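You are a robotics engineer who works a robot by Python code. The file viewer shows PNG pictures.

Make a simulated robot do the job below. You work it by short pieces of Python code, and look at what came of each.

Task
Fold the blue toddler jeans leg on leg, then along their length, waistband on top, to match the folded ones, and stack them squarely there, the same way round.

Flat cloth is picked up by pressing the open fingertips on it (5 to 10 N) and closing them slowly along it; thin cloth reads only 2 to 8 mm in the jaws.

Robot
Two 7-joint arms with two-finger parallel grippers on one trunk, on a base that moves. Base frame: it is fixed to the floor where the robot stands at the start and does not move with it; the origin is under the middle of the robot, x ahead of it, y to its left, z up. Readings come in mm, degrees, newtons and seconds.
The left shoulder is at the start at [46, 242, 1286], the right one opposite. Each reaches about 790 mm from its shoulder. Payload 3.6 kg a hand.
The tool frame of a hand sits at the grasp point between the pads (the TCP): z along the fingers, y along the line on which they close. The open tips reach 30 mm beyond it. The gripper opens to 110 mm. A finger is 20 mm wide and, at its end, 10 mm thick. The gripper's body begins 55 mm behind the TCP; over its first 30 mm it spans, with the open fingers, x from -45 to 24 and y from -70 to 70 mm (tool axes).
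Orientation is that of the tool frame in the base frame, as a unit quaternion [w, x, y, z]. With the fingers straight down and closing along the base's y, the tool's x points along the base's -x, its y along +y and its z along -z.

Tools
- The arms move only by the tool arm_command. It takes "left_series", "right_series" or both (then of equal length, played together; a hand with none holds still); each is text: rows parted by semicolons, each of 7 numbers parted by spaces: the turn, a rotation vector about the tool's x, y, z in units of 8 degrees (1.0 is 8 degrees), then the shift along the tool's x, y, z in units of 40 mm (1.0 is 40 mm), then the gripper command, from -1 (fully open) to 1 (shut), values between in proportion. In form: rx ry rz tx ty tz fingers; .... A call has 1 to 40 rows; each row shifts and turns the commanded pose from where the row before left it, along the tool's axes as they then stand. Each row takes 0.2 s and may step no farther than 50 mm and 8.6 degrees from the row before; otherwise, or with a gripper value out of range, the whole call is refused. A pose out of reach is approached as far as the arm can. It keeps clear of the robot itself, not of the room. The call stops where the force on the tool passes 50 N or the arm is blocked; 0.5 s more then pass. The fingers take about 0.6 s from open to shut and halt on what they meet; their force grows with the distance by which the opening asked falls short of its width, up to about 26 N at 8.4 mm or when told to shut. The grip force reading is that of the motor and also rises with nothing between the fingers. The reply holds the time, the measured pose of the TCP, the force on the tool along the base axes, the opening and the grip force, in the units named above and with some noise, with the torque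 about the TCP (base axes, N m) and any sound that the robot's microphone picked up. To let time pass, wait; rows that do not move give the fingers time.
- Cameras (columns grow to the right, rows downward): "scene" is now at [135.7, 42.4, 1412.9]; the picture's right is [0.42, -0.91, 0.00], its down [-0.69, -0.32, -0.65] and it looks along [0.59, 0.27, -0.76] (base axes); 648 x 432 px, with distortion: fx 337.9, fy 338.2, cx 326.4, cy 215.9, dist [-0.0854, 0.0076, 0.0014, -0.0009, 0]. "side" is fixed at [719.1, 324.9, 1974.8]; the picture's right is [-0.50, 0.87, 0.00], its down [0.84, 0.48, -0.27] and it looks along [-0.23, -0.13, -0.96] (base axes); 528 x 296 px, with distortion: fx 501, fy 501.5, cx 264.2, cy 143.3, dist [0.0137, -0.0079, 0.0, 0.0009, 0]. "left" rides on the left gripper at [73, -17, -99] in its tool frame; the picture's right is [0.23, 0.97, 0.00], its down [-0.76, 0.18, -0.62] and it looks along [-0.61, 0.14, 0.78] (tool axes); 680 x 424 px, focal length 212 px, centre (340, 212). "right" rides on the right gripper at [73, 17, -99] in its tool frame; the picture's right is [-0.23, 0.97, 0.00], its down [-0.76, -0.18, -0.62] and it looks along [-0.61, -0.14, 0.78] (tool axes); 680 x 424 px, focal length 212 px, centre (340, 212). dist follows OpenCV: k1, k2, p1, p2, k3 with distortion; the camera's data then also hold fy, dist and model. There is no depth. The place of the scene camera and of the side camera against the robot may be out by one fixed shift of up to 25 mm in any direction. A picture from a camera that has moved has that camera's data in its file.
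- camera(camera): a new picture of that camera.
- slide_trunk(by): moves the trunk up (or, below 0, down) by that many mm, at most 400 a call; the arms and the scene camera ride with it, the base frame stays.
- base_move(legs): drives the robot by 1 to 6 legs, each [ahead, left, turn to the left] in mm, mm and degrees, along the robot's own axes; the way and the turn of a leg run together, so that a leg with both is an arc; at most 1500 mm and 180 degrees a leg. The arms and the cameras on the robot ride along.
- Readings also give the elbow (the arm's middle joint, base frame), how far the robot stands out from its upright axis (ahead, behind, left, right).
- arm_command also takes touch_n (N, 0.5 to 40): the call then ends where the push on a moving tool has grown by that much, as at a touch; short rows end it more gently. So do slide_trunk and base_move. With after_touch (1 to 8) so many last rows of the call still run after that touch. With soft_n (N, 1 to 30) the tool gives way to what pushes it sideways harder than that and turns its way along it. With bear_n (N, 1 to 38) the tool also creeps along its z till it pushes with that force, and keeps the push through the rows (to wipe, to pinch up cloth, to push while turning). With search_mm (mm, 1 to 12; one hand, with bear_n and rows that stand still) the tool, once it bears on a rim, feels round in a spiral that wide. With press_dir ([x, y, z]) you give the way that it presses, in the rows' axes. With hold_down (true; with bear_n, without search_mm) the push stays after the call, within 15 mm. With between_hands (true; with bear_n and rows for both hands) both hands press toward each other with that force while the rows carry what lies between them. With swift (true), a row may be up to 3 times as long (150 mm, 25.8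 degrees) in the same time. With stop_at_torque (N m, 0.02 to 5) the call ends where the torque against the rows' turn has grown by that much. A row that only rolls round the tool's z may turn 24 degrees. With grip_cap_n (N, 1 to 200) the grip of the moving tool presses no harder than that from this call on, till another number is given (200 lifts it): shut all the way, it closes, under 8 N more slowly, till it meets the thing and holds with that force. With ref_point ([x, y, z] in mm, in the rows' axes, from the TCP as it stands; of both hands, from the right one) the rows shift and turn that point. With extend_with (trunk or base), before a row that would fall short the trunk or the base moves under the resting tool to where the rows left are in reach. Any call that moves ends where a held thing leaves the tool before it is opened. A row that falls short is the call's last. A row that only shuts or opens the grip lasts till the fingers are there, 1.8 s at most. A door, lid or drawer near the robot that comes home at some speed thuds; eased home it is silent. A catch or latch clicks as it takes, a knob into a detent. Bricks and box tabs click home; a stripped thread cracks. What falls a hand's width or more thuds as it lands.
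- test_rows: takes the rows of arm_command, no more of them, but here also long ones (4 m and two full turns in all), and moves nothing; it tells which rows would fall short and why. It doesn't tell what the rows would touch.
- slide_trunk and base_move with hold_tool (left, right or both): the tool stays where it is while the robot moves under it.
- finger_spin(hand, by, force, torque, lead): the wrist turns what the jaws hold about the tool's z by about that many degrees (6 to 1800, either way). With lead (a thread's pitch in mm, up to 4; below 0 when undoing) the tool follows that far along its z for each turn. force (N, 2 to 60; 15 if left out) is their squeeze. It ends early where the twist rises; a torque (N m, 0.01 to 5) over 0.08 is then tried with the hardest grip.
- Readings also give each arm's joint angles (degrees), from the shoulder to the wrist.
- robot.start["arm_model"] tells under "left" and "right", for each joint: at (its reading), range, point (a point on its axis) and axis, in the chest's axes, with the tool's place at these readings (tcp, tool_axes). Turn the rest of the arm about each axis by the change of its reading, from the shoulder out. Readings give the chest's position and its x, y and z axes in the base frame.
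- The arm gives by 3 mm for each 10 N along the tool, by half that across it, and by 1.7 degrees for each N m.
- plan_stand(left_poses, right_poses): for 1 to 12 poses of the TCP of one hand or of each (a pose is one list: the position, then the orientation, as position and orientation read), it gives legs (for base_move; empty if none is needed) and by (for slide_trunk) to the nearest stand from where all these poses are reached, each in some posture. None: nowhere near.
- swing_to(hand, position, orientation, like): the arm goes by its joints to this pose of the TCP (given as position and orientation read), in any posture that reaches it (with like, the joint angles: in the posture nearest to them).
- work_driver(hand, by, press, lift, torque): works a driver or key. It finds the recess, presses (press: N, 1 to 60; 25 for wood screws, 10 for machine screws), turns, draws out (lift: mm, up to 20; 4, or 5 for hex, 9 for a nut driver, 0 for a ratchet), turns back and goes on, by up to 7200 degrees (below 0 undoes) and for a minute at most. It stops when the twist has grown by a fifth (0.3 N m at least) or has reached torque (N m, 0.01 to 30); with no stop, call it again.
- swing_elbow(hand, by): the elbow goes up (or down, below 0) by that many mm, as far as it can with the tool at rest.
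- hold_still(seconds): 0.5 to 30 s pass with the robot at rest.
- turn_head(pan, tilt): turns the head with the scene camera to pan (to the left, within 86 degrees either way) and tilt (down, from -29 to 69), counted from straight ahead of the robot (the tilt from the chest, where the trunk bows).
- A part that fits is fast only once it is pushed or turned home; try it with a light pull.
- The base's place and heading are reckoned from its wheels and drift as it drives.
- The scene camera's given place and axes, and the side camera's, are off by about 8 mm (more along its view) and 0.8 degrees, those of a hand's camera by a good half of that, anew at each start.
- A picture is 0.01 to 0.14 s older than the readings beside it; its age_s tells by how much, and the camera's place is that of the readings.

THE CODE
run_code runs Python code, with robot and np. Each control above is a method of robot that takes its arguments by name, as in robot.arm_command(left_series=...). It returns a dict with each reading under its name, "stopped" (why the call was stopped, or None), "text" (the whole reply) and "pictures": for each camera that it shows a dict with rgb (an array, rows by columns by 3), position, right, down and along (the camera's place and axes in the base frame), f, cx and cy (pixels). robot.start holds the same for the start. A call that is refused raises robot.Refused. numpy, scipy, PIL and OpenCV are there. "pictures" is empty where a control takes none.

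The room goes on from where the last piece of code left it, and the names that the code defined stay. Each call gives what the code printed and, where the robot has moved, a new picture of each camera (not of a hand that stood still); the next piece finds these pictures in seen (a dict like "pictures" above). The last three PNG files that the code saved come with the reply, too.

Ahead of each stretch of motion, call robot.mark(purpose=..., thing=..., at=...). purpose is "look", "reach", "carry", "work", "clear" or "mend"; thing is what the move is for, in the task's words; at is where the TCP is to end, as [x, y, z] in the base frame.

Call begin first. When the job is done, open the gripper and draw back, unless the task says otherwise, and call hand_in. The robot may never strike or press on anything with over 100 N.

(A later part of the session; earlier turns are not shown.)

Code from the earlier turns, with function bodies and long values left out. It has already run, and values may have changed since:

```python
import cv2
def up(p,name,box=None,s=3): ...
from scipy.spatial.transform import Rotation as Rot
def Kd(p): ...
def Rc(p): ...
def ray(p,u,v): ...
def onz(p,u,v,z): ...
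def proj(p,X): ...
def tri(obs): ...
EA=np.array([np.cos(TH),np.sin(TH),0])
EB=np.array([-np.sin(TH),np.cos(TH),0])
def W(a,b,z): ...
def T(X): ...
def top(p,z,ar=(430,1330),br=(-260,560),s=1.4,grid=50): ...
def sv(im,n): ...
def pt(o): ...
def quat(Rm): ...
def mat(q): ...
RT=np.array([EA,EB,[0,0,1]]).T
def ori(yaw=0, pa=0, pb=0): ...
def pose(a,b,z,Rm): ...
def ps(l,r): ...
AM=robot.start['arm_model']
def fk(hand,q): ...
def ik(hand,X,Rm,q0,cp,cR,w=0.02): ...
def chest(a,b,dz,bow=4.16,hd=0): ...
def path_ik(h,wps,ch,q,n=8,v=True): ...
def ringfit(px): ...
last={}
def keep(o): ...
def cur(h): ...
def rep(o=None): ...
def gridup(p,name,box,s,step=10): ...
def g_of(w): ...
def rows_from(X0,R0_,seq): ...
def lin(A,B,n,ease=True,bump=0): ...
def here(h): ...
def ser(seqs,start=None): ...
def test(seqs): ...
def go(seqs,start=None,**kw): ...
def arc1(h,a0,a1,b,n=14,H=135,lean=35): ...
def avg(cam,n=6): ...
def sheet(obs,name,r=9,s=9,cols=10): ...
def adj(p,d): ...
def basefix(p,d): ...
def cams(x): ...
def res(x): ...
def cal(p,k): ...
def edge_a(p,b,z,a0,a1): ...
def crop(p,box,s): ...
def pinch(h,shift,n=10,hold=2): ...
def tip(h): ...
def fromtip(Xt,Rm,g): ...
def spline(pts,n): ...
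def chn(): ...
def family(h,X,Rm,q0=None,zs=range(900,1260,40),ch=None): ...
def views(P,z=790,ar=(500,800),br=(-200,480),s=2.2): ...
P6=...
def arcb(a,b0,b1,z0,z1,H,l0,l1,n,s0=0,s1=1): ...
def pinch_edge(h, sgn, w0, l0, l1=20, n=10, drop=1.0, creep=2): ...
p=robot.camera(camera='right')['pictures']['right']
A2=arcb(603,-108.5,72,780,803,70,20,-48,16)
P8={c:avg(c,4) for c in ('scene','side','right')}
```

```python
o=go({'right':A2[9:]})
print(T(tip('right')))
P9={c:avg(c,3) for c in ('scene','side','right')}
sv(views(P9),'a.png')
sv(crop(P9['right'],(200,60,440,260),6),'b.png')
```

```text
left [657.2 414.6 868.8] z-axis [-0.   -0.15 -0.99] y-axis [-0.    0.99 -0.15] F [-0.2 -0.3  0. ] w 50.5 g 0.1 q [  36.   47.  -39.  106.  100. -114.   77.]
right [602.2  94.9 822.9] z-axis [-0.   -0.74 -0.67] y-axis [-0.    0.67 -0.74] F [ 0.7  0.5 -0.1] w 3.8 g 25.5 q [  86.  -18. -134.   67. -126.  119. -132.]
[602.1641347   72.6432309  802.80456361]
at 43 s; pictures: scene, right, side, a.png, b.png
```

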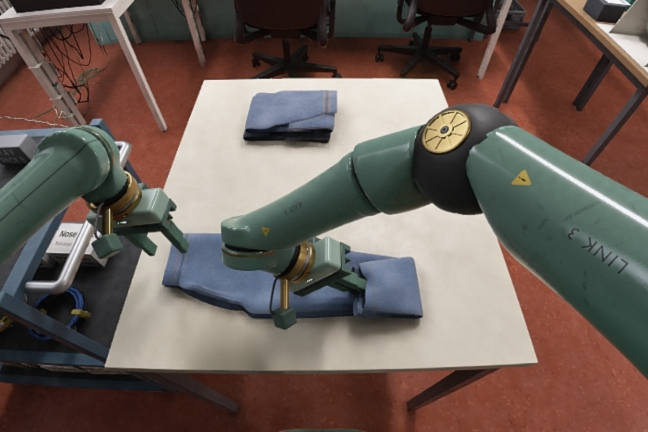

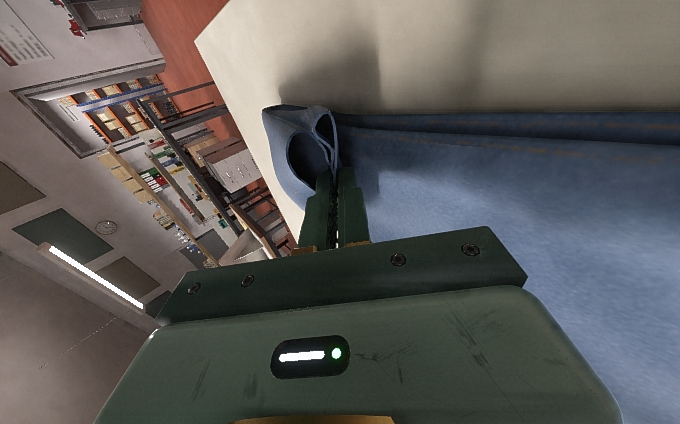

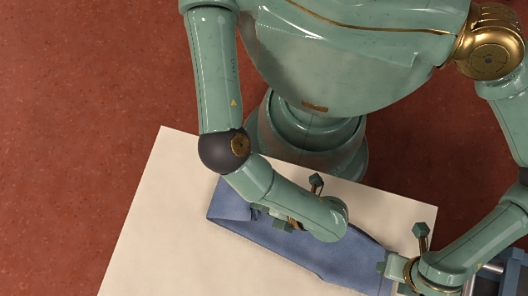

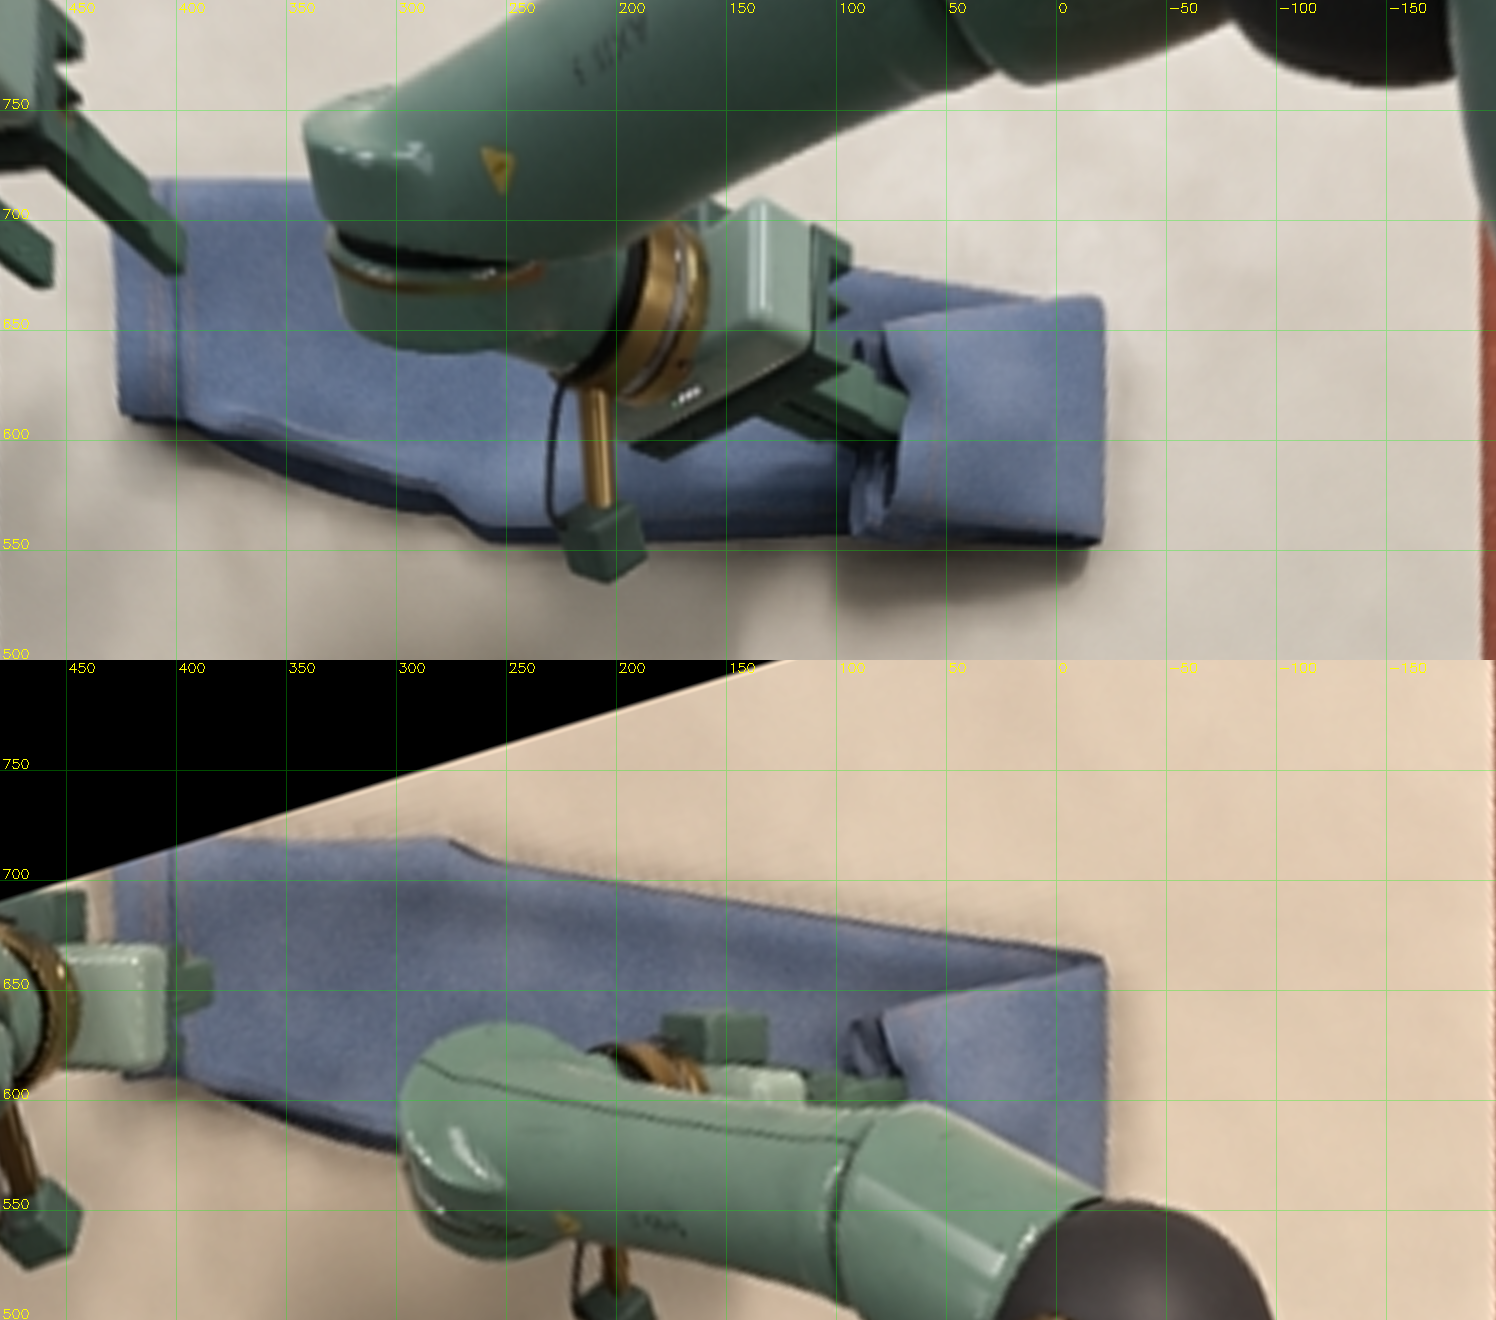

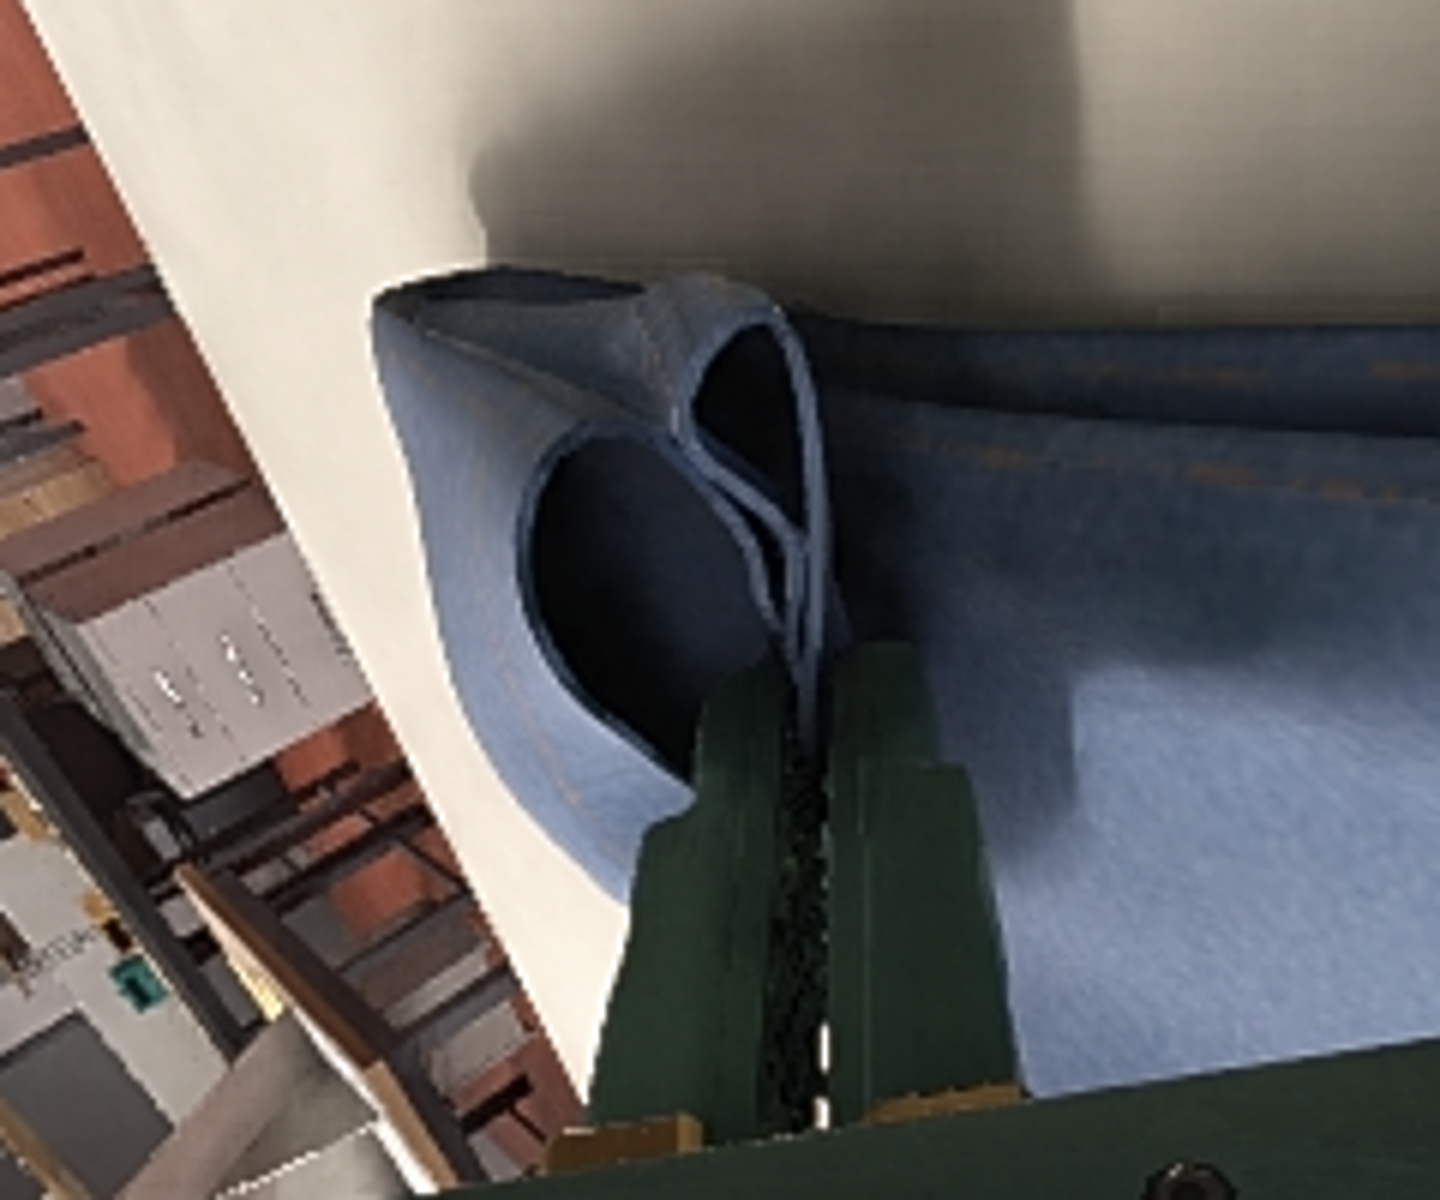

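```python
A=fromtip(W(602.5,77,801),ori(0,0,-48),1)
B=fromtip(W(602.5,88,808),ori(0,0,-46),g_of(22))
Cc=fromtip(W(602.5,122,826),ori(0,0,-30),g_of(26))
E=fromtip(W(602.5,130,862),ori(0,0,-14),g_of(30))
sq={'right':[A]+lin(A,B,3,ease=False)+lin(B,Cc,4,ease=False)+lin(Cc,E,3,ease=False)}
o=robot.test_rows(**ser(sq)); print(o['text'])
if 'every row' in o['text']:
    robot.mark(purpose='clear',thing='hems of the blue toddler jeans',at=[float(x) for x in E[0]])
    o=go(sq)
    P10={c:avg(c,3) for c in ('scene','side','right')}
    sv(views(P10),'a.png')
    sv(crop(P10['right'],(160,60,440,260),5),'b.png')
```

```text
every row is in reach
left [657.2 414.4 869. ] z-axis [-0.   -0.15 -0.99] y-axis [-0.    0.99 -0.15] F [-0.3 -0.3  0.3] w 50.5 g 0.1 q [  36.   48.  -39.  106.  100. -114.   77.]
right [602.2 137.5 891.5] z-axis [ 0.   -0.24 -0.97] y-axis [ 0.    0.97 -0.24] F [0.5 0.5 0.1] w 28.9 g 0.1 q [  88.    4. -106.   96. -134.  107. -120.]
at 46 s; pictures: scene, right, side, a.png, b.png
```

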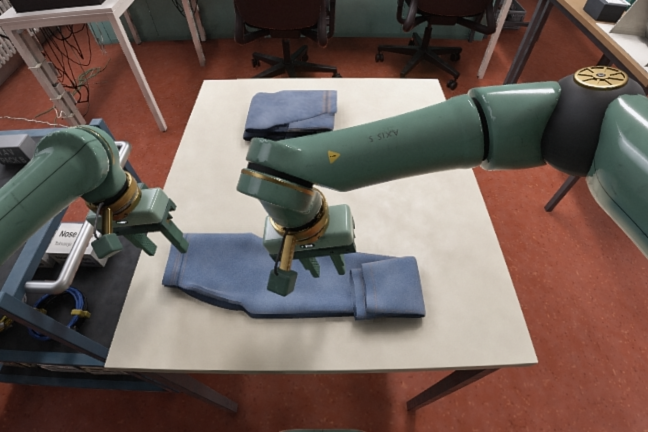

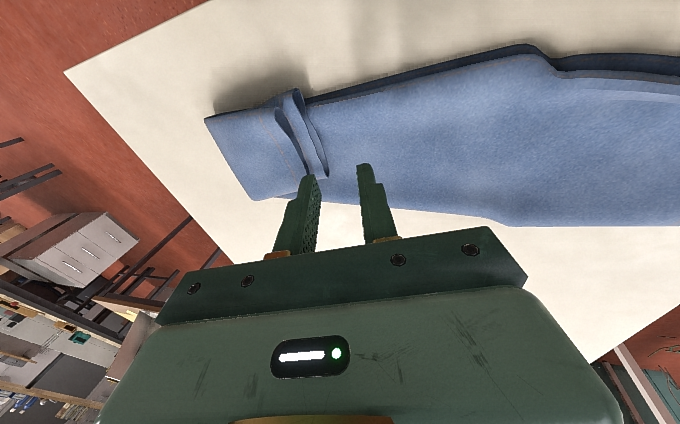

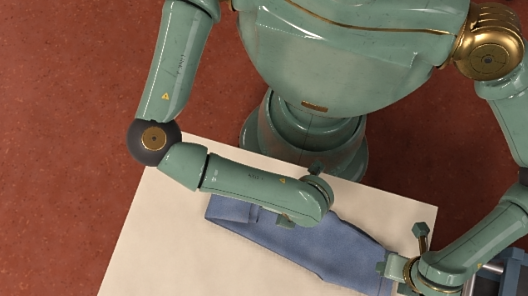

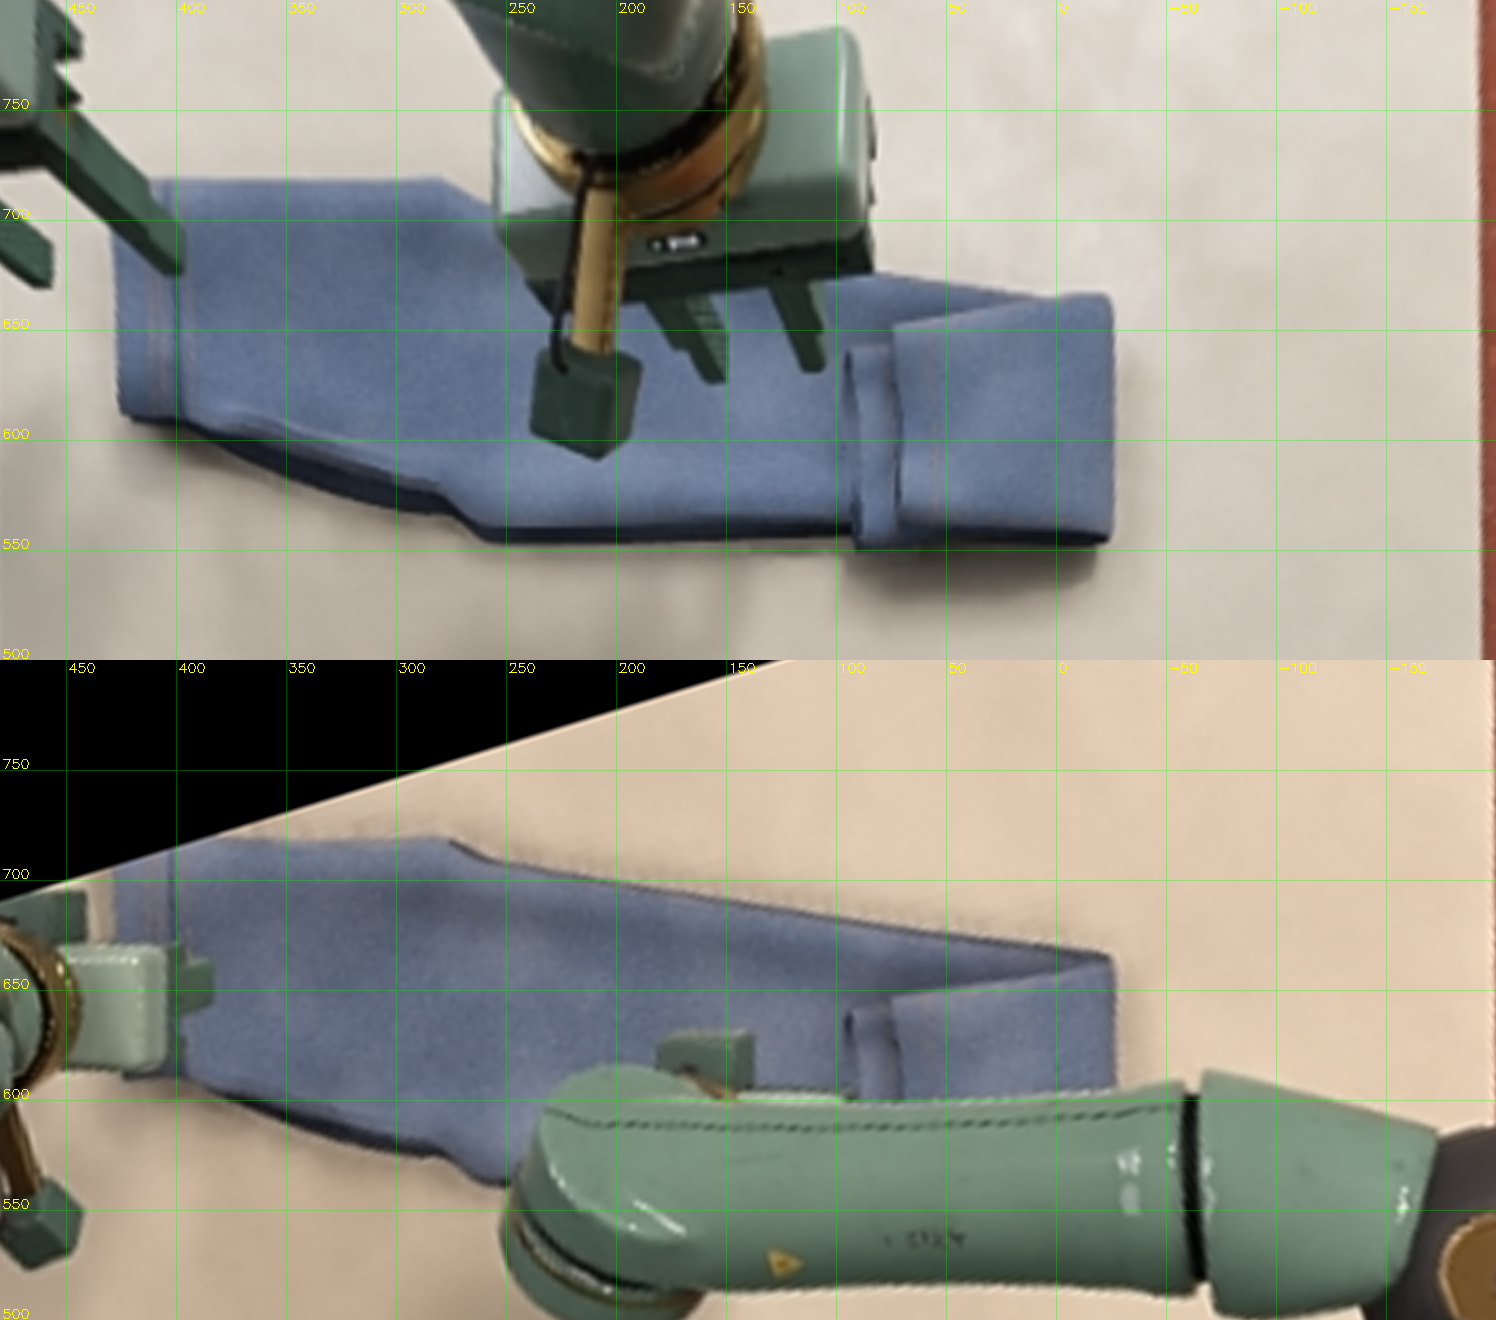

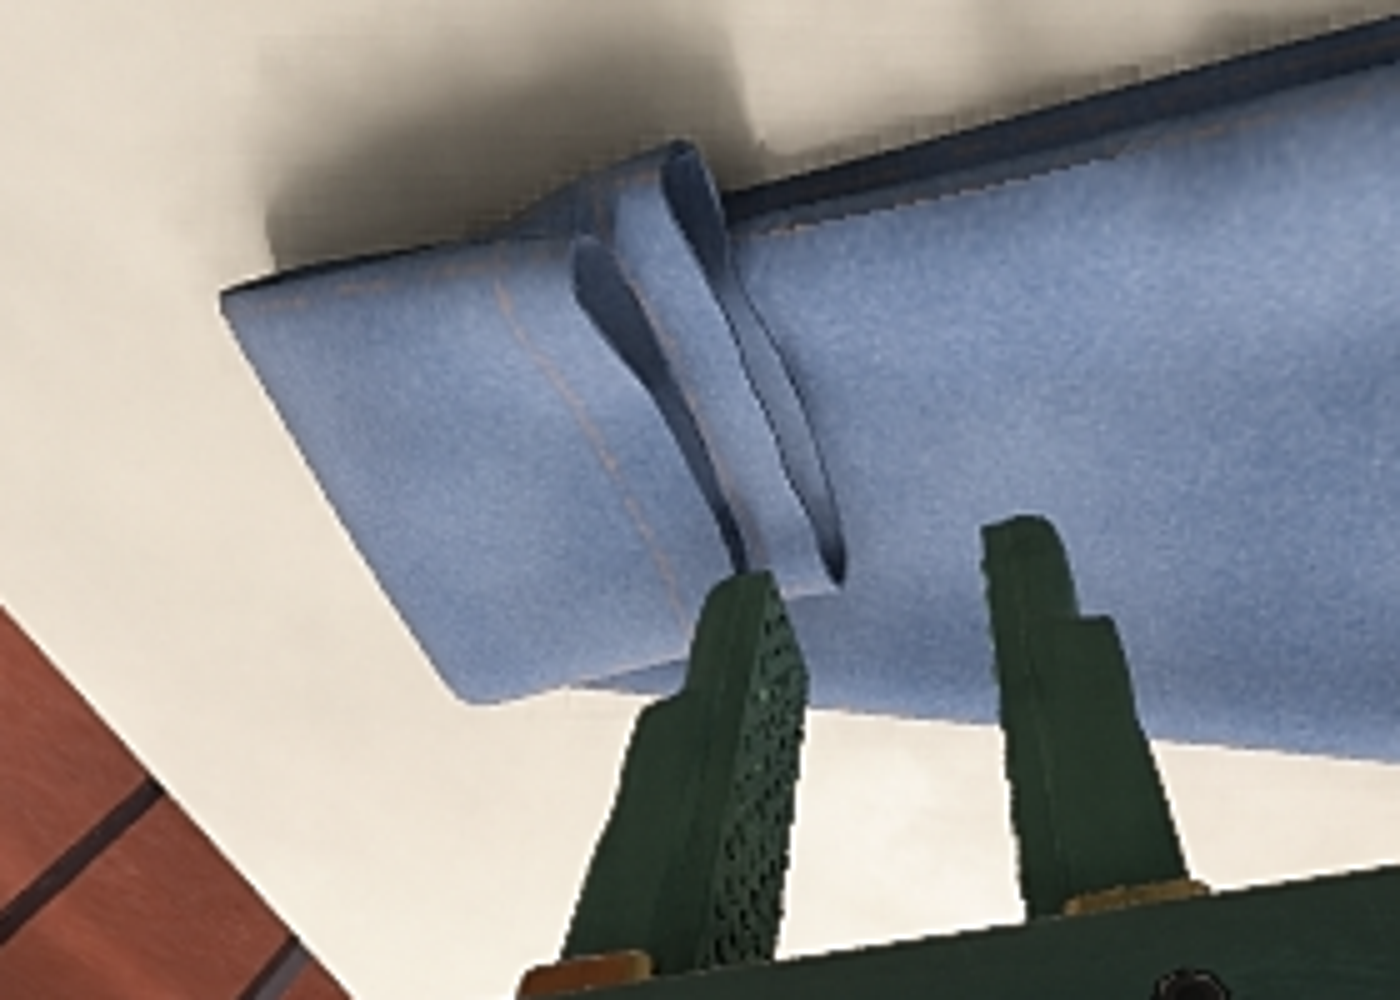

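```python
def chest(a,b,dz,hd=-0.2):
    bow=4.16-0.04*dz
    Rh=RT@Rot.from_euler('z',hd,degrees=True).as_matrix(); Rb=Rot.from_euler('y',bow,degrees=True).as_matrix()
    return W(a,b,1288+dz)+Rh@np.array([366*np.sin(np.radians(bow)),0,0]),Rh@Rb
print(T(chest(223,142,-70)[0]),T(chn()[0]))
for pa,dz,ab in ((20,-200,315),(30,-150,315),(25,-170,320)):
  print('--- pa',pa,'dz',dz)
  for h,sg,b0,b1 in (('right',1,10,145),('left',-1,160,293)):
    q=np.array(last[h+'_joint angles'])
    R1=ori(0,pa,35*sg)
    q=path_ik(h,[cur(h),fromtip(W(635,b0-50*sg,830),R1,0)[:2],fromtip(W(635,b0,783),R1,0)[:2],fromtip(W(700,b0,880),R1,0)[:2]],chest(223,60,-70),q,n=5)
    q=path_ik(h,[fromtip(W(800,b1,880),R1,0)[:2],fromtip(W(1075,b1,870),R1,0)[:2],fromtip(W(1075,b1,818),R1,0)[:2]],chest(ab,215,dz),q,n=5)
# trunk profile from the left camera's picture after the smoothing
p=cal(P6['left'],'L')
aa=np.arange(100,560,0.5); zz=np.arange(1150,450,-0.5); A_,Z_=np.meshgrid(aa,zz)
X=A_[...,None]*EA+142*EB+Z_[...,None]*np.array([0,0,1.])
uv=proj(p,X.reshape(-1,3)).reshape(*A_.shape,2).astype(np.float32)
im=cv2.remap(np.ascontiguousarray(p['rgb']),uv[...,0],uv[...,1],cv2.INTER_LINEAR)
for a in range(100,560,50): cv2.line(im,((a-100)*2,0),((a-100)*2,1400),(0,255,0),1); cv2.putText(im,str(a),((a-100)*2+2,14),0,.5,(255,255,0),1)
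for z in range(500,1150,50): cv2.line(im,(0,(1150-z)*2),(920,(1150-z)*2),(0,255,0),1); cv2.putText(im,str(z),(2,(1150-z)*2-2),0,.5,(255,255,0),1)
sv(im,'a.png'); print(T(p['position']))
```

```text
[ 267.35028701  141.84518766 1218.        ] [ 265.85408379  144.17800156 1216.9       ]
--- pa 20 dz -200
right [625. -56. 853.] [  61.   53.  -92.  120. -153.   44. -103.] err 0.0 elbow [ 455. -413. 1089.] wrist [ 560. -159.  999.]
right [625.  -6. 806.] [  54.   42.  -92.  111. -162.   45.  -99.] err 0.0 elbow [ 471. -368. 1044.] wrist [ 560. -109.  952.]
right [690.  -6. 903.] [  71.   42.  -90.  112. -141.   51. -109.] err 0.0 elbow [ 511. -369. 1104.] wrist [ 625. -109. 1049.]
right [1065.  129.  893.] [  96.   13.  -86.   40.  -90.   62. -170.] err 6.6 elbow [ 719.  -72. 1055.] wrist [ 989.   30. 1039.]
right [1065.  129.  841.] [  91.   12.  -86.   39.  -90.   56. -170.] err 9.7 elbow [ 716.  -67. 1028.] wrist [985.  33. 988.]
left [625. 226. 853.] [  8.  38. -23. 121.  72. -76.  62.] err 0.0 elbow [319. 485. 964.] wrist [560. 329. 999.]
left [625. 176. 806.] [  8.  28. -29. 113.  61. -73.  60.] err 0.0 elbow [318. 437. 935.] wrist [560. 279. 952.]
left [690. 176. 903.] [ 26.  29. -29. 114.  75. -89.  73.] err 0.0 elbow [402. 439. 959.] wrist [ 625.  279. 1049.]
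left [1065.  309.  893.] [ 84.   4. -31.  34.  84. -86.  43.] err 0.0 elbow [ 716.  463. 1010.] wrist [1000.  412. 1039.]
left [1065.  309.  841.] [ 82.   2. -31.  27.  82. -78.  34.] err 0.0 elbow [714. 454. 999.] wrist [1000.  412.  987.]
--- pa 30 dz -150
right [620. -55. 851.] [  15.   42.  -43.  123. -162.   59. -135.] err 8.3 elbow [ 342. -377.  977.] wrist [ 534. -161.  984.]
right [620.  -5. 804.] [  13.   31.  -43.  112. -162.   54. -142.] err 12.9 elbow [ 335. -325.  941.] wrist [ 541. -121.  932.]
right [685.  -5. 901.] [  60.   42.  -82.  117. -162.   57. -102.] err 12.1 elbow [ 490. -370. 1069.] wrist [ 594. -102. 1038.]
right [1060.  130.  891.] [  82.   12.  -68.   42. -111.   54. -165.] err 0.0 elbow [ 696.  -69. 1048.] wrist [ 965.   36. 1026.]
right [1060.  130.  839.] [  82.   10.  -84.   34.  -90.   43. -170.] err 1.7 elbow [ 696.  -54. 1043.] wrist [963.  37. 974.]
left [620. 225. 851.] [ -0.  35. -20. 125.  57. -67.  62.] err 0.0 elbow [282. 473. 954.] wrist [525. 319. 986.]
left [620. 175. 804.] [  0.  25. -27. 116.  46. -63.  58.] err 0.0 elbow [280. 423. 927.] wrist [525. 269. 939.]
left [685. 175. 901.] [ 17.  25. -25. 119.  60. -84.  71.] err 0.0 elbow [365. 422. 937.] wrist [ 590.  269. 1036.]
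left [1060.  308.  891.] [ 70.   4. -25.  44.  68. -72.  40.] err 0.0 elbow [ 683.  464. 1002.] wrist [ 965.  402. 1026.]
left [1060.  308.  839.] [ 69.   2. -25.  35.  67. -63.  30.] err 0.0 elbow [681. 454. 997.] wrist [965. 402. 974.]
--- pa 25 dz -170
right [622. -56. 852.] [  40.   51.  -71.  122. -162.   52. -112.] err 0.6 elbow [ 411. -408. 1039.] wrist [ 542. -155.  993.]
right [622.  -6. 805.] [  27.   37.  -59.  112. -162.   54. -127.] err 6.2 elbow [ 390. -351.  973.] wrist [ 552. -113.  945.]
right [687.  -6. 902.] [  52.   40.  -70.  115. -155.   62. -117.] err 4.4 elbow [ 475. -362. 1043.] wrist [ 607. -104. 1043.]
right [1062.  129.  892.] [  87.   13.  -71.   41. -106.   61. -170.] err 0.1 elbow [ 711.  -70. 1047.] wrist [ 982.   31. 1033.]
right [1062.  129.  840.] [  86.   12.  -85.   38.  -90.   49. -170.] err 3.9 elbow [ 710.  -64. 1038.] wrist [976.  33. 982.]
left [622. 226. 852.] [  4.  37. -22. 123.  64. -72.  62.] err 0.0 elbow [301. 480. 959.] wrist [542. 324. 993.]
left [622. 176. 805.] [  4.  27. -28. 115.  54. -68.  59.] err 0.0 elbow [299. 432. 931.] wrist [542. 274. 946.]
left [687. 176. 902.] [ 21.  27. -27. 117.  68. -86.  72.] err 0.0 elbow [384. 432. 948.] wrist [ 607.  274. 1043.]
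left [1062.  309.  892.] [ 75.   5. -28.  43.  75. -80.  43.] err 0.0 elbow [ 701.  469. 1000.] wrist [ 982.  407. 1033.]
left [1062.  309.  840.] [ 73.   3. -28.  35.  74. -72.  34.] err 0.0 elbow [697. 460. 991.] wrist [982. 407. 981.]
[524.03413587 417.35766219 953.69439176]
at 46 s; pictures: a.png
```

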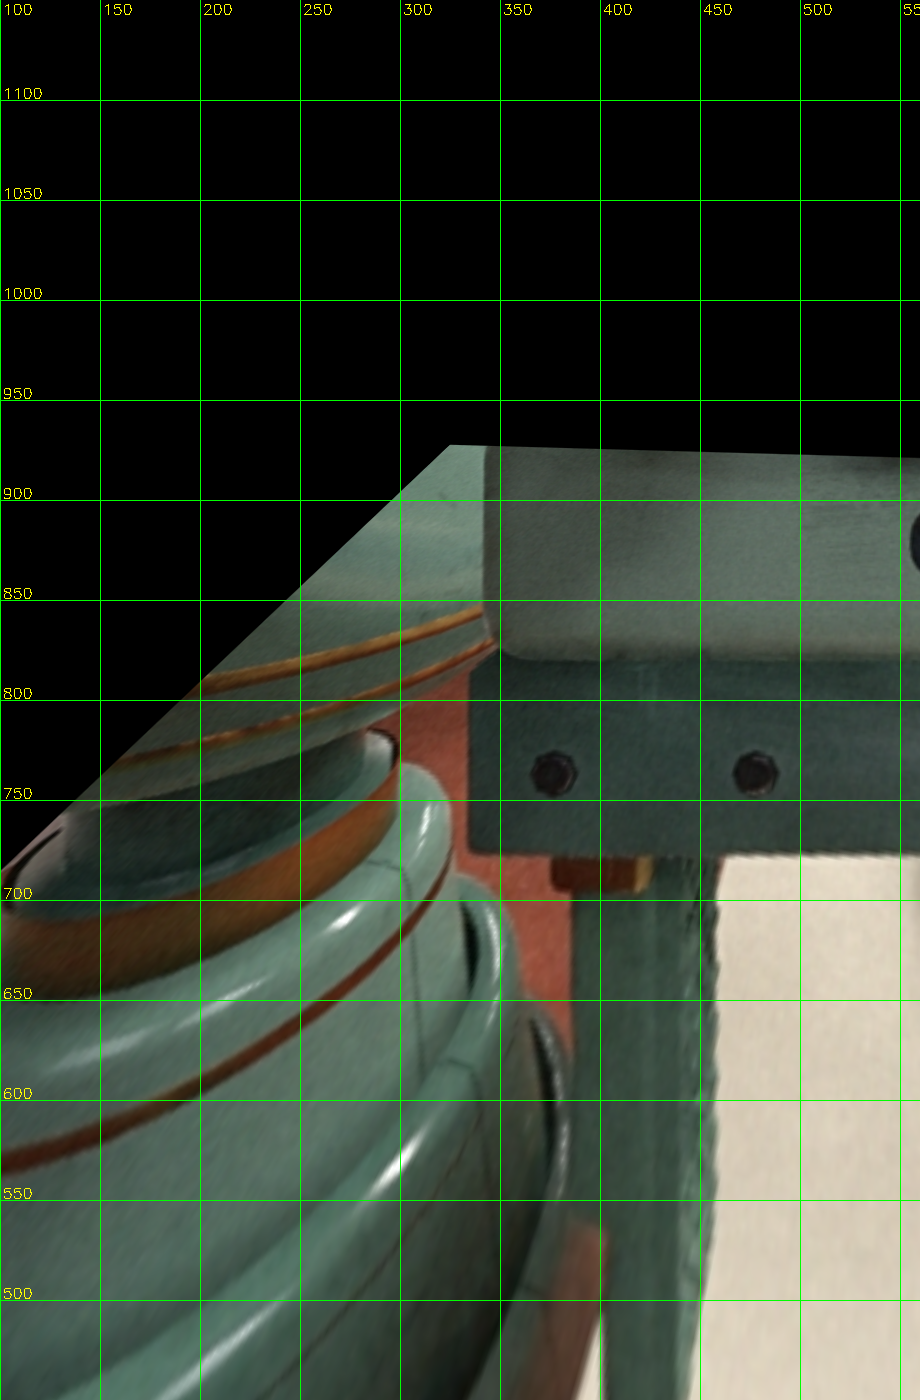

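```python
rng=np.random.default_rng(0)
ch=chest(223,60,-70)
R1=ori(0,40,35); Xp=fromtip(W(635,10,783),R1,0)[0]
rg=np.array(AM['right']['range']); sols=[]
for i in range(25):
    q,e,er,pts=ik('right',Xp,R1,rng.uniform(rg[:,0],rg[:,1])*0.8,*ch,w=0.002)
    if e+er<1: sols.append(q); print(np.round(q),np.round(T(pts[3])))
```

```text
[  68.   33. -121.  115.  146.   65.  -52.] [ 518. -334. 1070.]
[  7.  27. -47. 115.  14. -53.  85.] [ 305. -306.  929.]
[  84.   20. -143.  115.    3.  -73. -170.] [ 572. -273. 1128.]
[-14. -11. -11. 115.  32. -61.  26.] [ 206. -118.  920.]
[ 11.  31. -53. 115.  12. -53.  93.] [ 325. -321.  938.]
[ 45.  39. -93. 115.   3. -58. 136.] [ 444. -358. 1010.]
[-10.   2. -20. 115.  27. -57.  42.] [ 221. -182.  909.]
[-15. -18.  -6. 115.  34. -64.  17.] [204. -83. 930.]
[-13. -10. -12. 115.  31. -61.  27.] [ 207. -124.  918.]
[ 42.  39. -90. 115.   3. -58. 133.] [ 434. -358. 1003.]
[ 44.  39. -93. 115. 152.  58. -76.] [ 442. -358. 1008.]
[-12.  -3. -16. 115.  29. -59.  36.] [ 213. -157.  912.]
[ 29.  38. -75. 115.   6. -55. 118.] [ 393. -352.  975.]
at 46 s; pictures: none, as the robot has not moved
```

```python
park=(W(610,-185,930),ori(0,36,30))
qp,e,er,pts=ik('right',*park,np.array([25,40,-65,115,8,-55,110.]),*chn()); print(np.round(qp),e,er,np.round(T(pts[3])))
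for pa,dz,ab in ((40,-150,300),(40,-110,320)):
  print('--- pa',pa,'dz',dz)
  for h,sg,b0,b1 in (('right',1,10,145),('left',-1,160,293)):
    q=qp if h=='right' else np.array(last[h+'_joint angles'])
    R1=ori(0,pa,35*sg)
    q=path_ik(h,[park if h=='right' else cur(h),fromtip(W(635,b0-50*sg,830),R1,0)[:2],fromtip(W(635,b0,783),R1,0)[:2],fromtip(W(700,b0,880),R1,0)[:2]],chest(223,60,-70),q,n=5)
    q=path_ik(h,[fromtip(W(800,b1,880),R1,0)[:2],fromtip(W(1075,b1,870),R1,0)[:2],fromtip(W(1075,b1,818),R1,0)[:2]],chest(ab,215,dz),q,n=5)
```

```text
[ 26.  93. -56. 130.  50. -19.  77.] 0.020995150253116483 0.018804689490205896 [ 301. -411. 1214.]
--- pa 40 dz -150
right [616. -53. 849.] [ 19.  45. -57. 126.  18. -56. 103.] err 0.0 elbow [ 349. -387.  987.] wrist [ 494. -137.  968.]
right [616.  -3. 802.] [ 17.  34. -60. 115.   9. -54. 102.] err 0.0 elbow [ 349. -336.  950.] wrist [494. -87. 921.]
right [681.  -3. 899.] [ 32.  34. -57. 120.  33. -69. 101.] err 0.0 elbow [ 417. -335.  976.] wrist [ 559.  -87. 1018.]
right [1056.  132.  889.] [ 72.  10. -49.  49.  69. -51.  50.] err 0.0 elbow [ 666.  -61. 1004.] wrist [ 934.   48. 1008.]
right [1056.  132.  837.] [ 70.   7. -49.  40.  70. -43.  39.] err 0.0 elbow [662. -44. 993.] wrist [934.  48. 956.]
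left [616. 223. 849.] [ -8.  30. -19. 127.  40. -57.  60.] err 0.0 elbow [244. 451. 944.] wrist [494. 307. 968.]
left [616. 173. 802.] [ -7.  21. -25. 117.  30. -52.  56.] err 0.0 elbow [242. 400. 922.] wrist [494. 257. 921.]
left [681. 173. 899.] [  9.  19. -22. 123.  44. -76.  67.] err 0.0 elbow [324. 394. 919.] wrist [ 559.  257. 1018.]
left [1056.  306.  889.] [ 65.   2. -22.  51.  55. -63.  42.] err 0.0 elbow [654. 458. 975.] wrist [ 934.  390. 1008.]
left [1056.  306.  837.] [ 63.   1. -22.  42.  55. -53.  32.] err 0.0 elbow [651. 451. 970.] wrist [934. 390. 956.]
--- pa 40 dz -110
right [616. -53. 849.] [ 19.  45. -57. 126.  18. -56. 103.] err 0.0 elbow [ 349. -387.  987.] wrist [ 494. -137.  968.]
right [616.  -3. 802.] [ 17.  34. -60. 115.   9. -54. 102.] err 0.0 elbow [ 349. -336.  950.] wrist [494. -87. 921.]
right [681.  -3. 899.] [ 32.  34. -57. 120.  33. -69. 101.] err 0.0 elbow [ 417. -335.  976.] wrist [ 559.  -87. 1018.]
right [1056.  132.  889.] [ 67.  11. -52.  49.  68. -46.  48.] err 0.0 elbow [ 668.  -64. 1029.] wrist [ 934.   48. 1008.]
right [1056.  132.  837.] [ 66.   6. -52.  36.  72. -37.  34.] err 0.0 elbow [ 665.  -39. 1021.] wrist [934.  48. 956.]
left [616. 223. 849.] [ -8.  30. -19. 127.  40. -57.  60.] err 0.0 elbow [244. 451. 944.] wrist [494. 307. 968.]
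left [616. 173. 802.] [ -7.  21. -25. 117.  30. -52.  56.] err 0.0 elbow [242. 400. 922.] wrist [494. 257. 921.]
left [681. 173. 899.] [  9.  19. -22. 123.  44. -76.  67.] err 0.0 elbow [324. 394. 919.] wrist [ 559.  257. 1018.]
left [1056.  306.  889.] [ 59.   3. -23.  50.  54. -58.  38.] err 0.0 elbow [653. 459. 998.] wrist [ 934.  390. 1008.]
left [1056.  306.  837.] [ 59.   1. -23.  39.  56. -47.  27.] err 0.0 elbow [653. 449. 999.] wrist [934. 390. 956.]
at 46 s; pictures: none, as the robot has not moved
```

```python
robot.mark(purpose='reach',thing='waistband of the blue toddler jeans',at=[float(x) for x in fromtip(W(657,406,783),ori(0,0,-7),0)[0]])
sq={'left':lin(here('left'),fromtip(W(657,407,790),ori(0,0,-7),g_of(54)),6),
    'right':lin(here('right'),(W(620,20,945),ori(0,4,4),g_of(60)),6)}
o=go(sq)
park=(W(650,-160,915),ori(0,38,25))
qp,e,er,pts=ik('right',*park,np.array([25,50,-60,120,20,-55,105.]),*chn()); print(np.round(qp),e,er,np.round(T(pts[3])))
try:
    o=keep(robot.swing_to(hand='right',position=[float(x) for x in park[0]],orientation=quat(park[1]),like=[float(x) for x in qp])); rep(o); print(T(last['right_elbow']))
except robot.Refused as ex: print('refused',ex)
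o=go({'left':[here('left')]*4},bear_n=6)
print(T(tip('left')), 'torque',T(last['left_ft_torque']))
p=robot.camera(camera='left')['pictures']['left']; sv(crop(p,(250,70,450,260),6),'a.png')
```

```text
left [657.8 410.4 819.9] z-axis [-0.   -0.13 -0.99] y-axis [-0.    0.99 -0.13] F [-0.2  0.2  0.4] w 53.6 g 0.0 q [  33.   44.  -40.  101.   90. -109.   71.]
right [621.1  19.3 944.3] z-axis [ 0.07  0.07 -1.  ] y-axis [0.   1.   0.07] F [-0.5  0.6 -0.1] w 59.7 g 0.1 q [  90.   39.  -98.  120. -132.   92. -124.]
[ 34.  81. -58. 126.  47. -36.  82.] 0.00815365762262499 0.006999633159712158 [ 331. -402. 1155.]
left [657.3 410.3 820.1] z-axis [-0.   -0.13 -0.99] y-axis [-0.    0.99 -0.13] F [ 0.   0.  -0.1] w 53.6 g 0.0 q [  33.   44.  -40.  101.   90. -109.   71.]
right [ 650.  -160.2  915.2] z-axis [ 0.62  0.33 -0.71] y-axis [0.   0.91 0.42] F [-0.1  0.   0. ] w 59.7 g 0.1 q [ 35.  81. -59. 127.  47. -36.  83.]
[ 331.25232326 -402.14541939 1156.9       ]
left [656.9 409.1 815.7] z-axis [-0.   -0.12 -0.99] y-axis [-0.    0.99 -0.12] F [-1.4  0.4  6.2] w 53.6 g 0.0 q [  33.   43.  -40.  100.   89. -108.   71.]
right [ 650.  -160.3  914.9] z-axis [ 0.62  0.33 -0.71] y-axis [-0.    0.91  0.42] F [ 0.2 -0.   0.3] w 59.7 g 0.1 q [ 35.  81. -59. 126.  47. -36.  83.]
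[656.75208718 405.39925383 785.92478023] torque [ 0.19518335 -0.04362865  0.03      ]
at 52 s; pictures: scene, right, left, side, a.png
```

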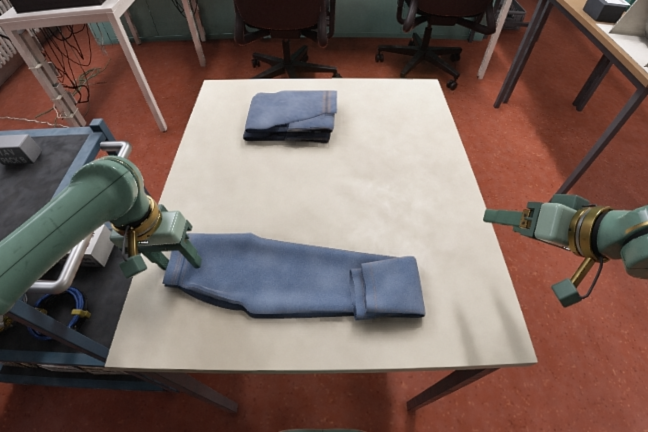

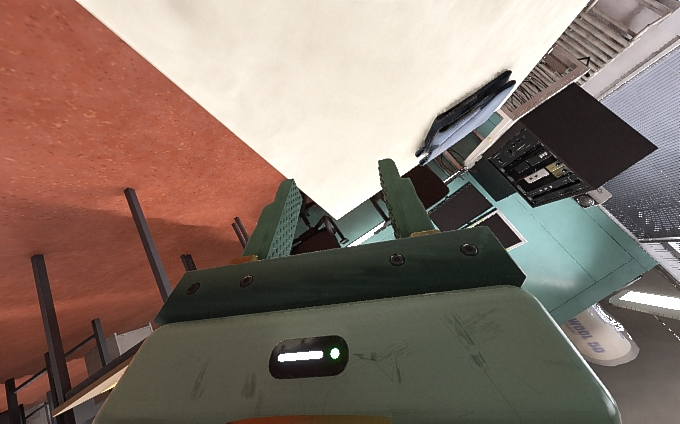

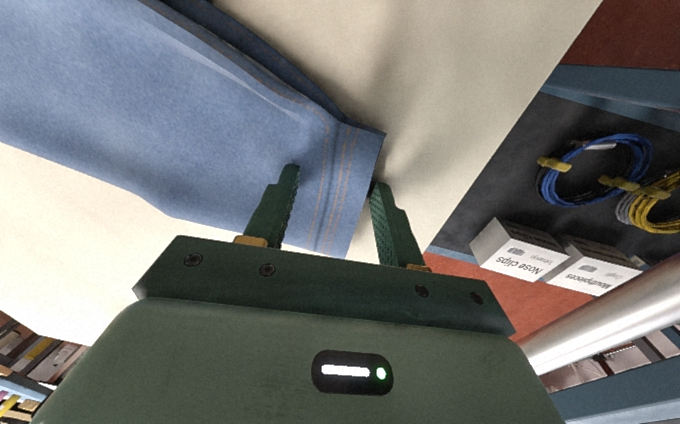

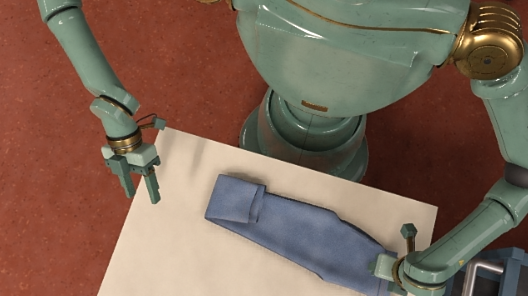

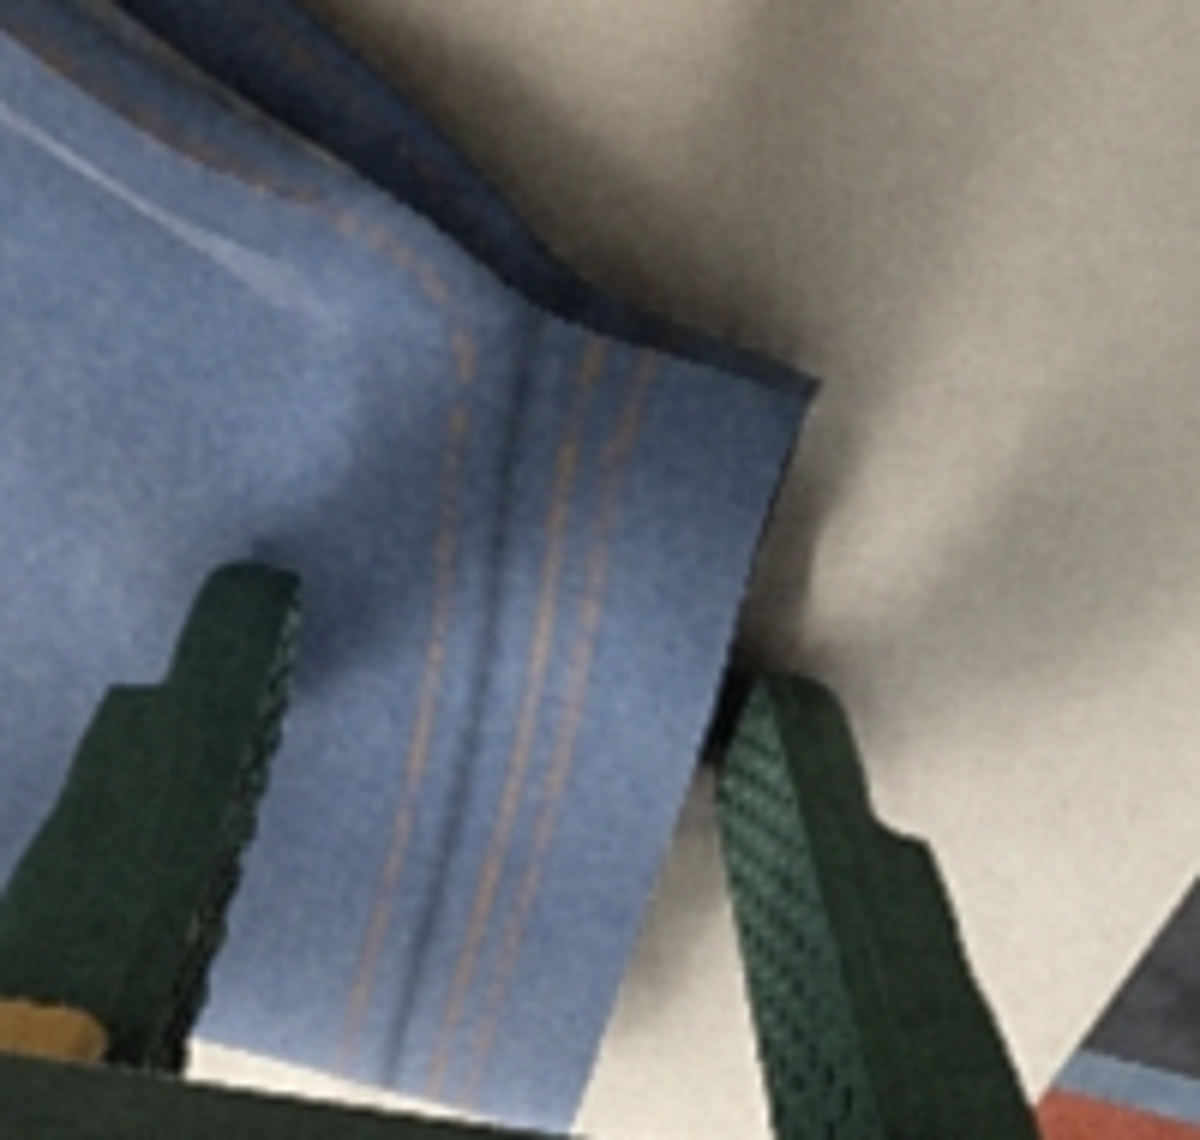

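```python
o=go({'left':pinch_edge('left',-1,54,7,l1=15,creep=4)},bear_n=6)
tl=T(tip('left')); print(tl, 'torque',T(last['left_ft_torque']))
p=robot.camera(camera='left')['pictures']['left']; i1=crop(p,(250,70,450,260),4)
robot.mark(purpose='work',thing='waist of the blue toddler jeans, folded on top',at=[float(x) for x in fromtip(W(657,15,820),ori(0,0,35),1)[0]])
s=[]
for i in range(1,11):
    t=np.radians(68)*i/10
    s.append(fromtip(W(657,tl[1]-125*(1-np.cos(t))/(1-np.cos(np.radians(68))),tl[2]+152*np.sin(t)/np.sin(np.radians(68))),ori(0,0,-15+25*i/10),1))
if last['left_width']>2:
    o=go({'left':s})
p=robot.camera(camera='left')['pictures']['left']; sv(np.hstack([i1,crop(p,(250,70,450,260),4)]),'a.png')
```

```text
left [657.  392.5 817.4] z-axis [ 0.01 -0.26 -0.96] y-axis [-0.    0.96 -0.26] F [ 0.5 -0.   6.8] w 7.2 g 22.7 q [  30.   43.  -37.  100.   92. -102.   65.]
right [ 650.1 -160.4  914.8] z-axis [ 0.62  0.33 -0.71] y-axis [-0.    0.91  0.42] F [ 0.2 -0.   0. ] w 59.7 g 0.0 q [ 35.  81. -59. 126.  47. -36.  83.]
[657.32949234 384.59826492 788.46674691] torque [-0.03696979 -0.07371048  0.02      ]
left [657.1 254.6 967.4] z-axis [-0.    0.18 -0.98] y-axis [0.   0.98 0.18] F [-0.   0.4 -1. ] w 6.8 g 22.7 q [  76.   25.  -76.  105.  125. -141.  131.]
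right [ 650.8 -160.   914.8] z-axis [ 0.62  0.33 -0.71] y-axis [-0.    0.91  0.42] F [-0.2  0.2  0.3] w 59.7 g 0.1 q [ 35.  81. -59. 126.  47. -36.  83.]
at 58 s; pictures: scene, left, side, a.png
```

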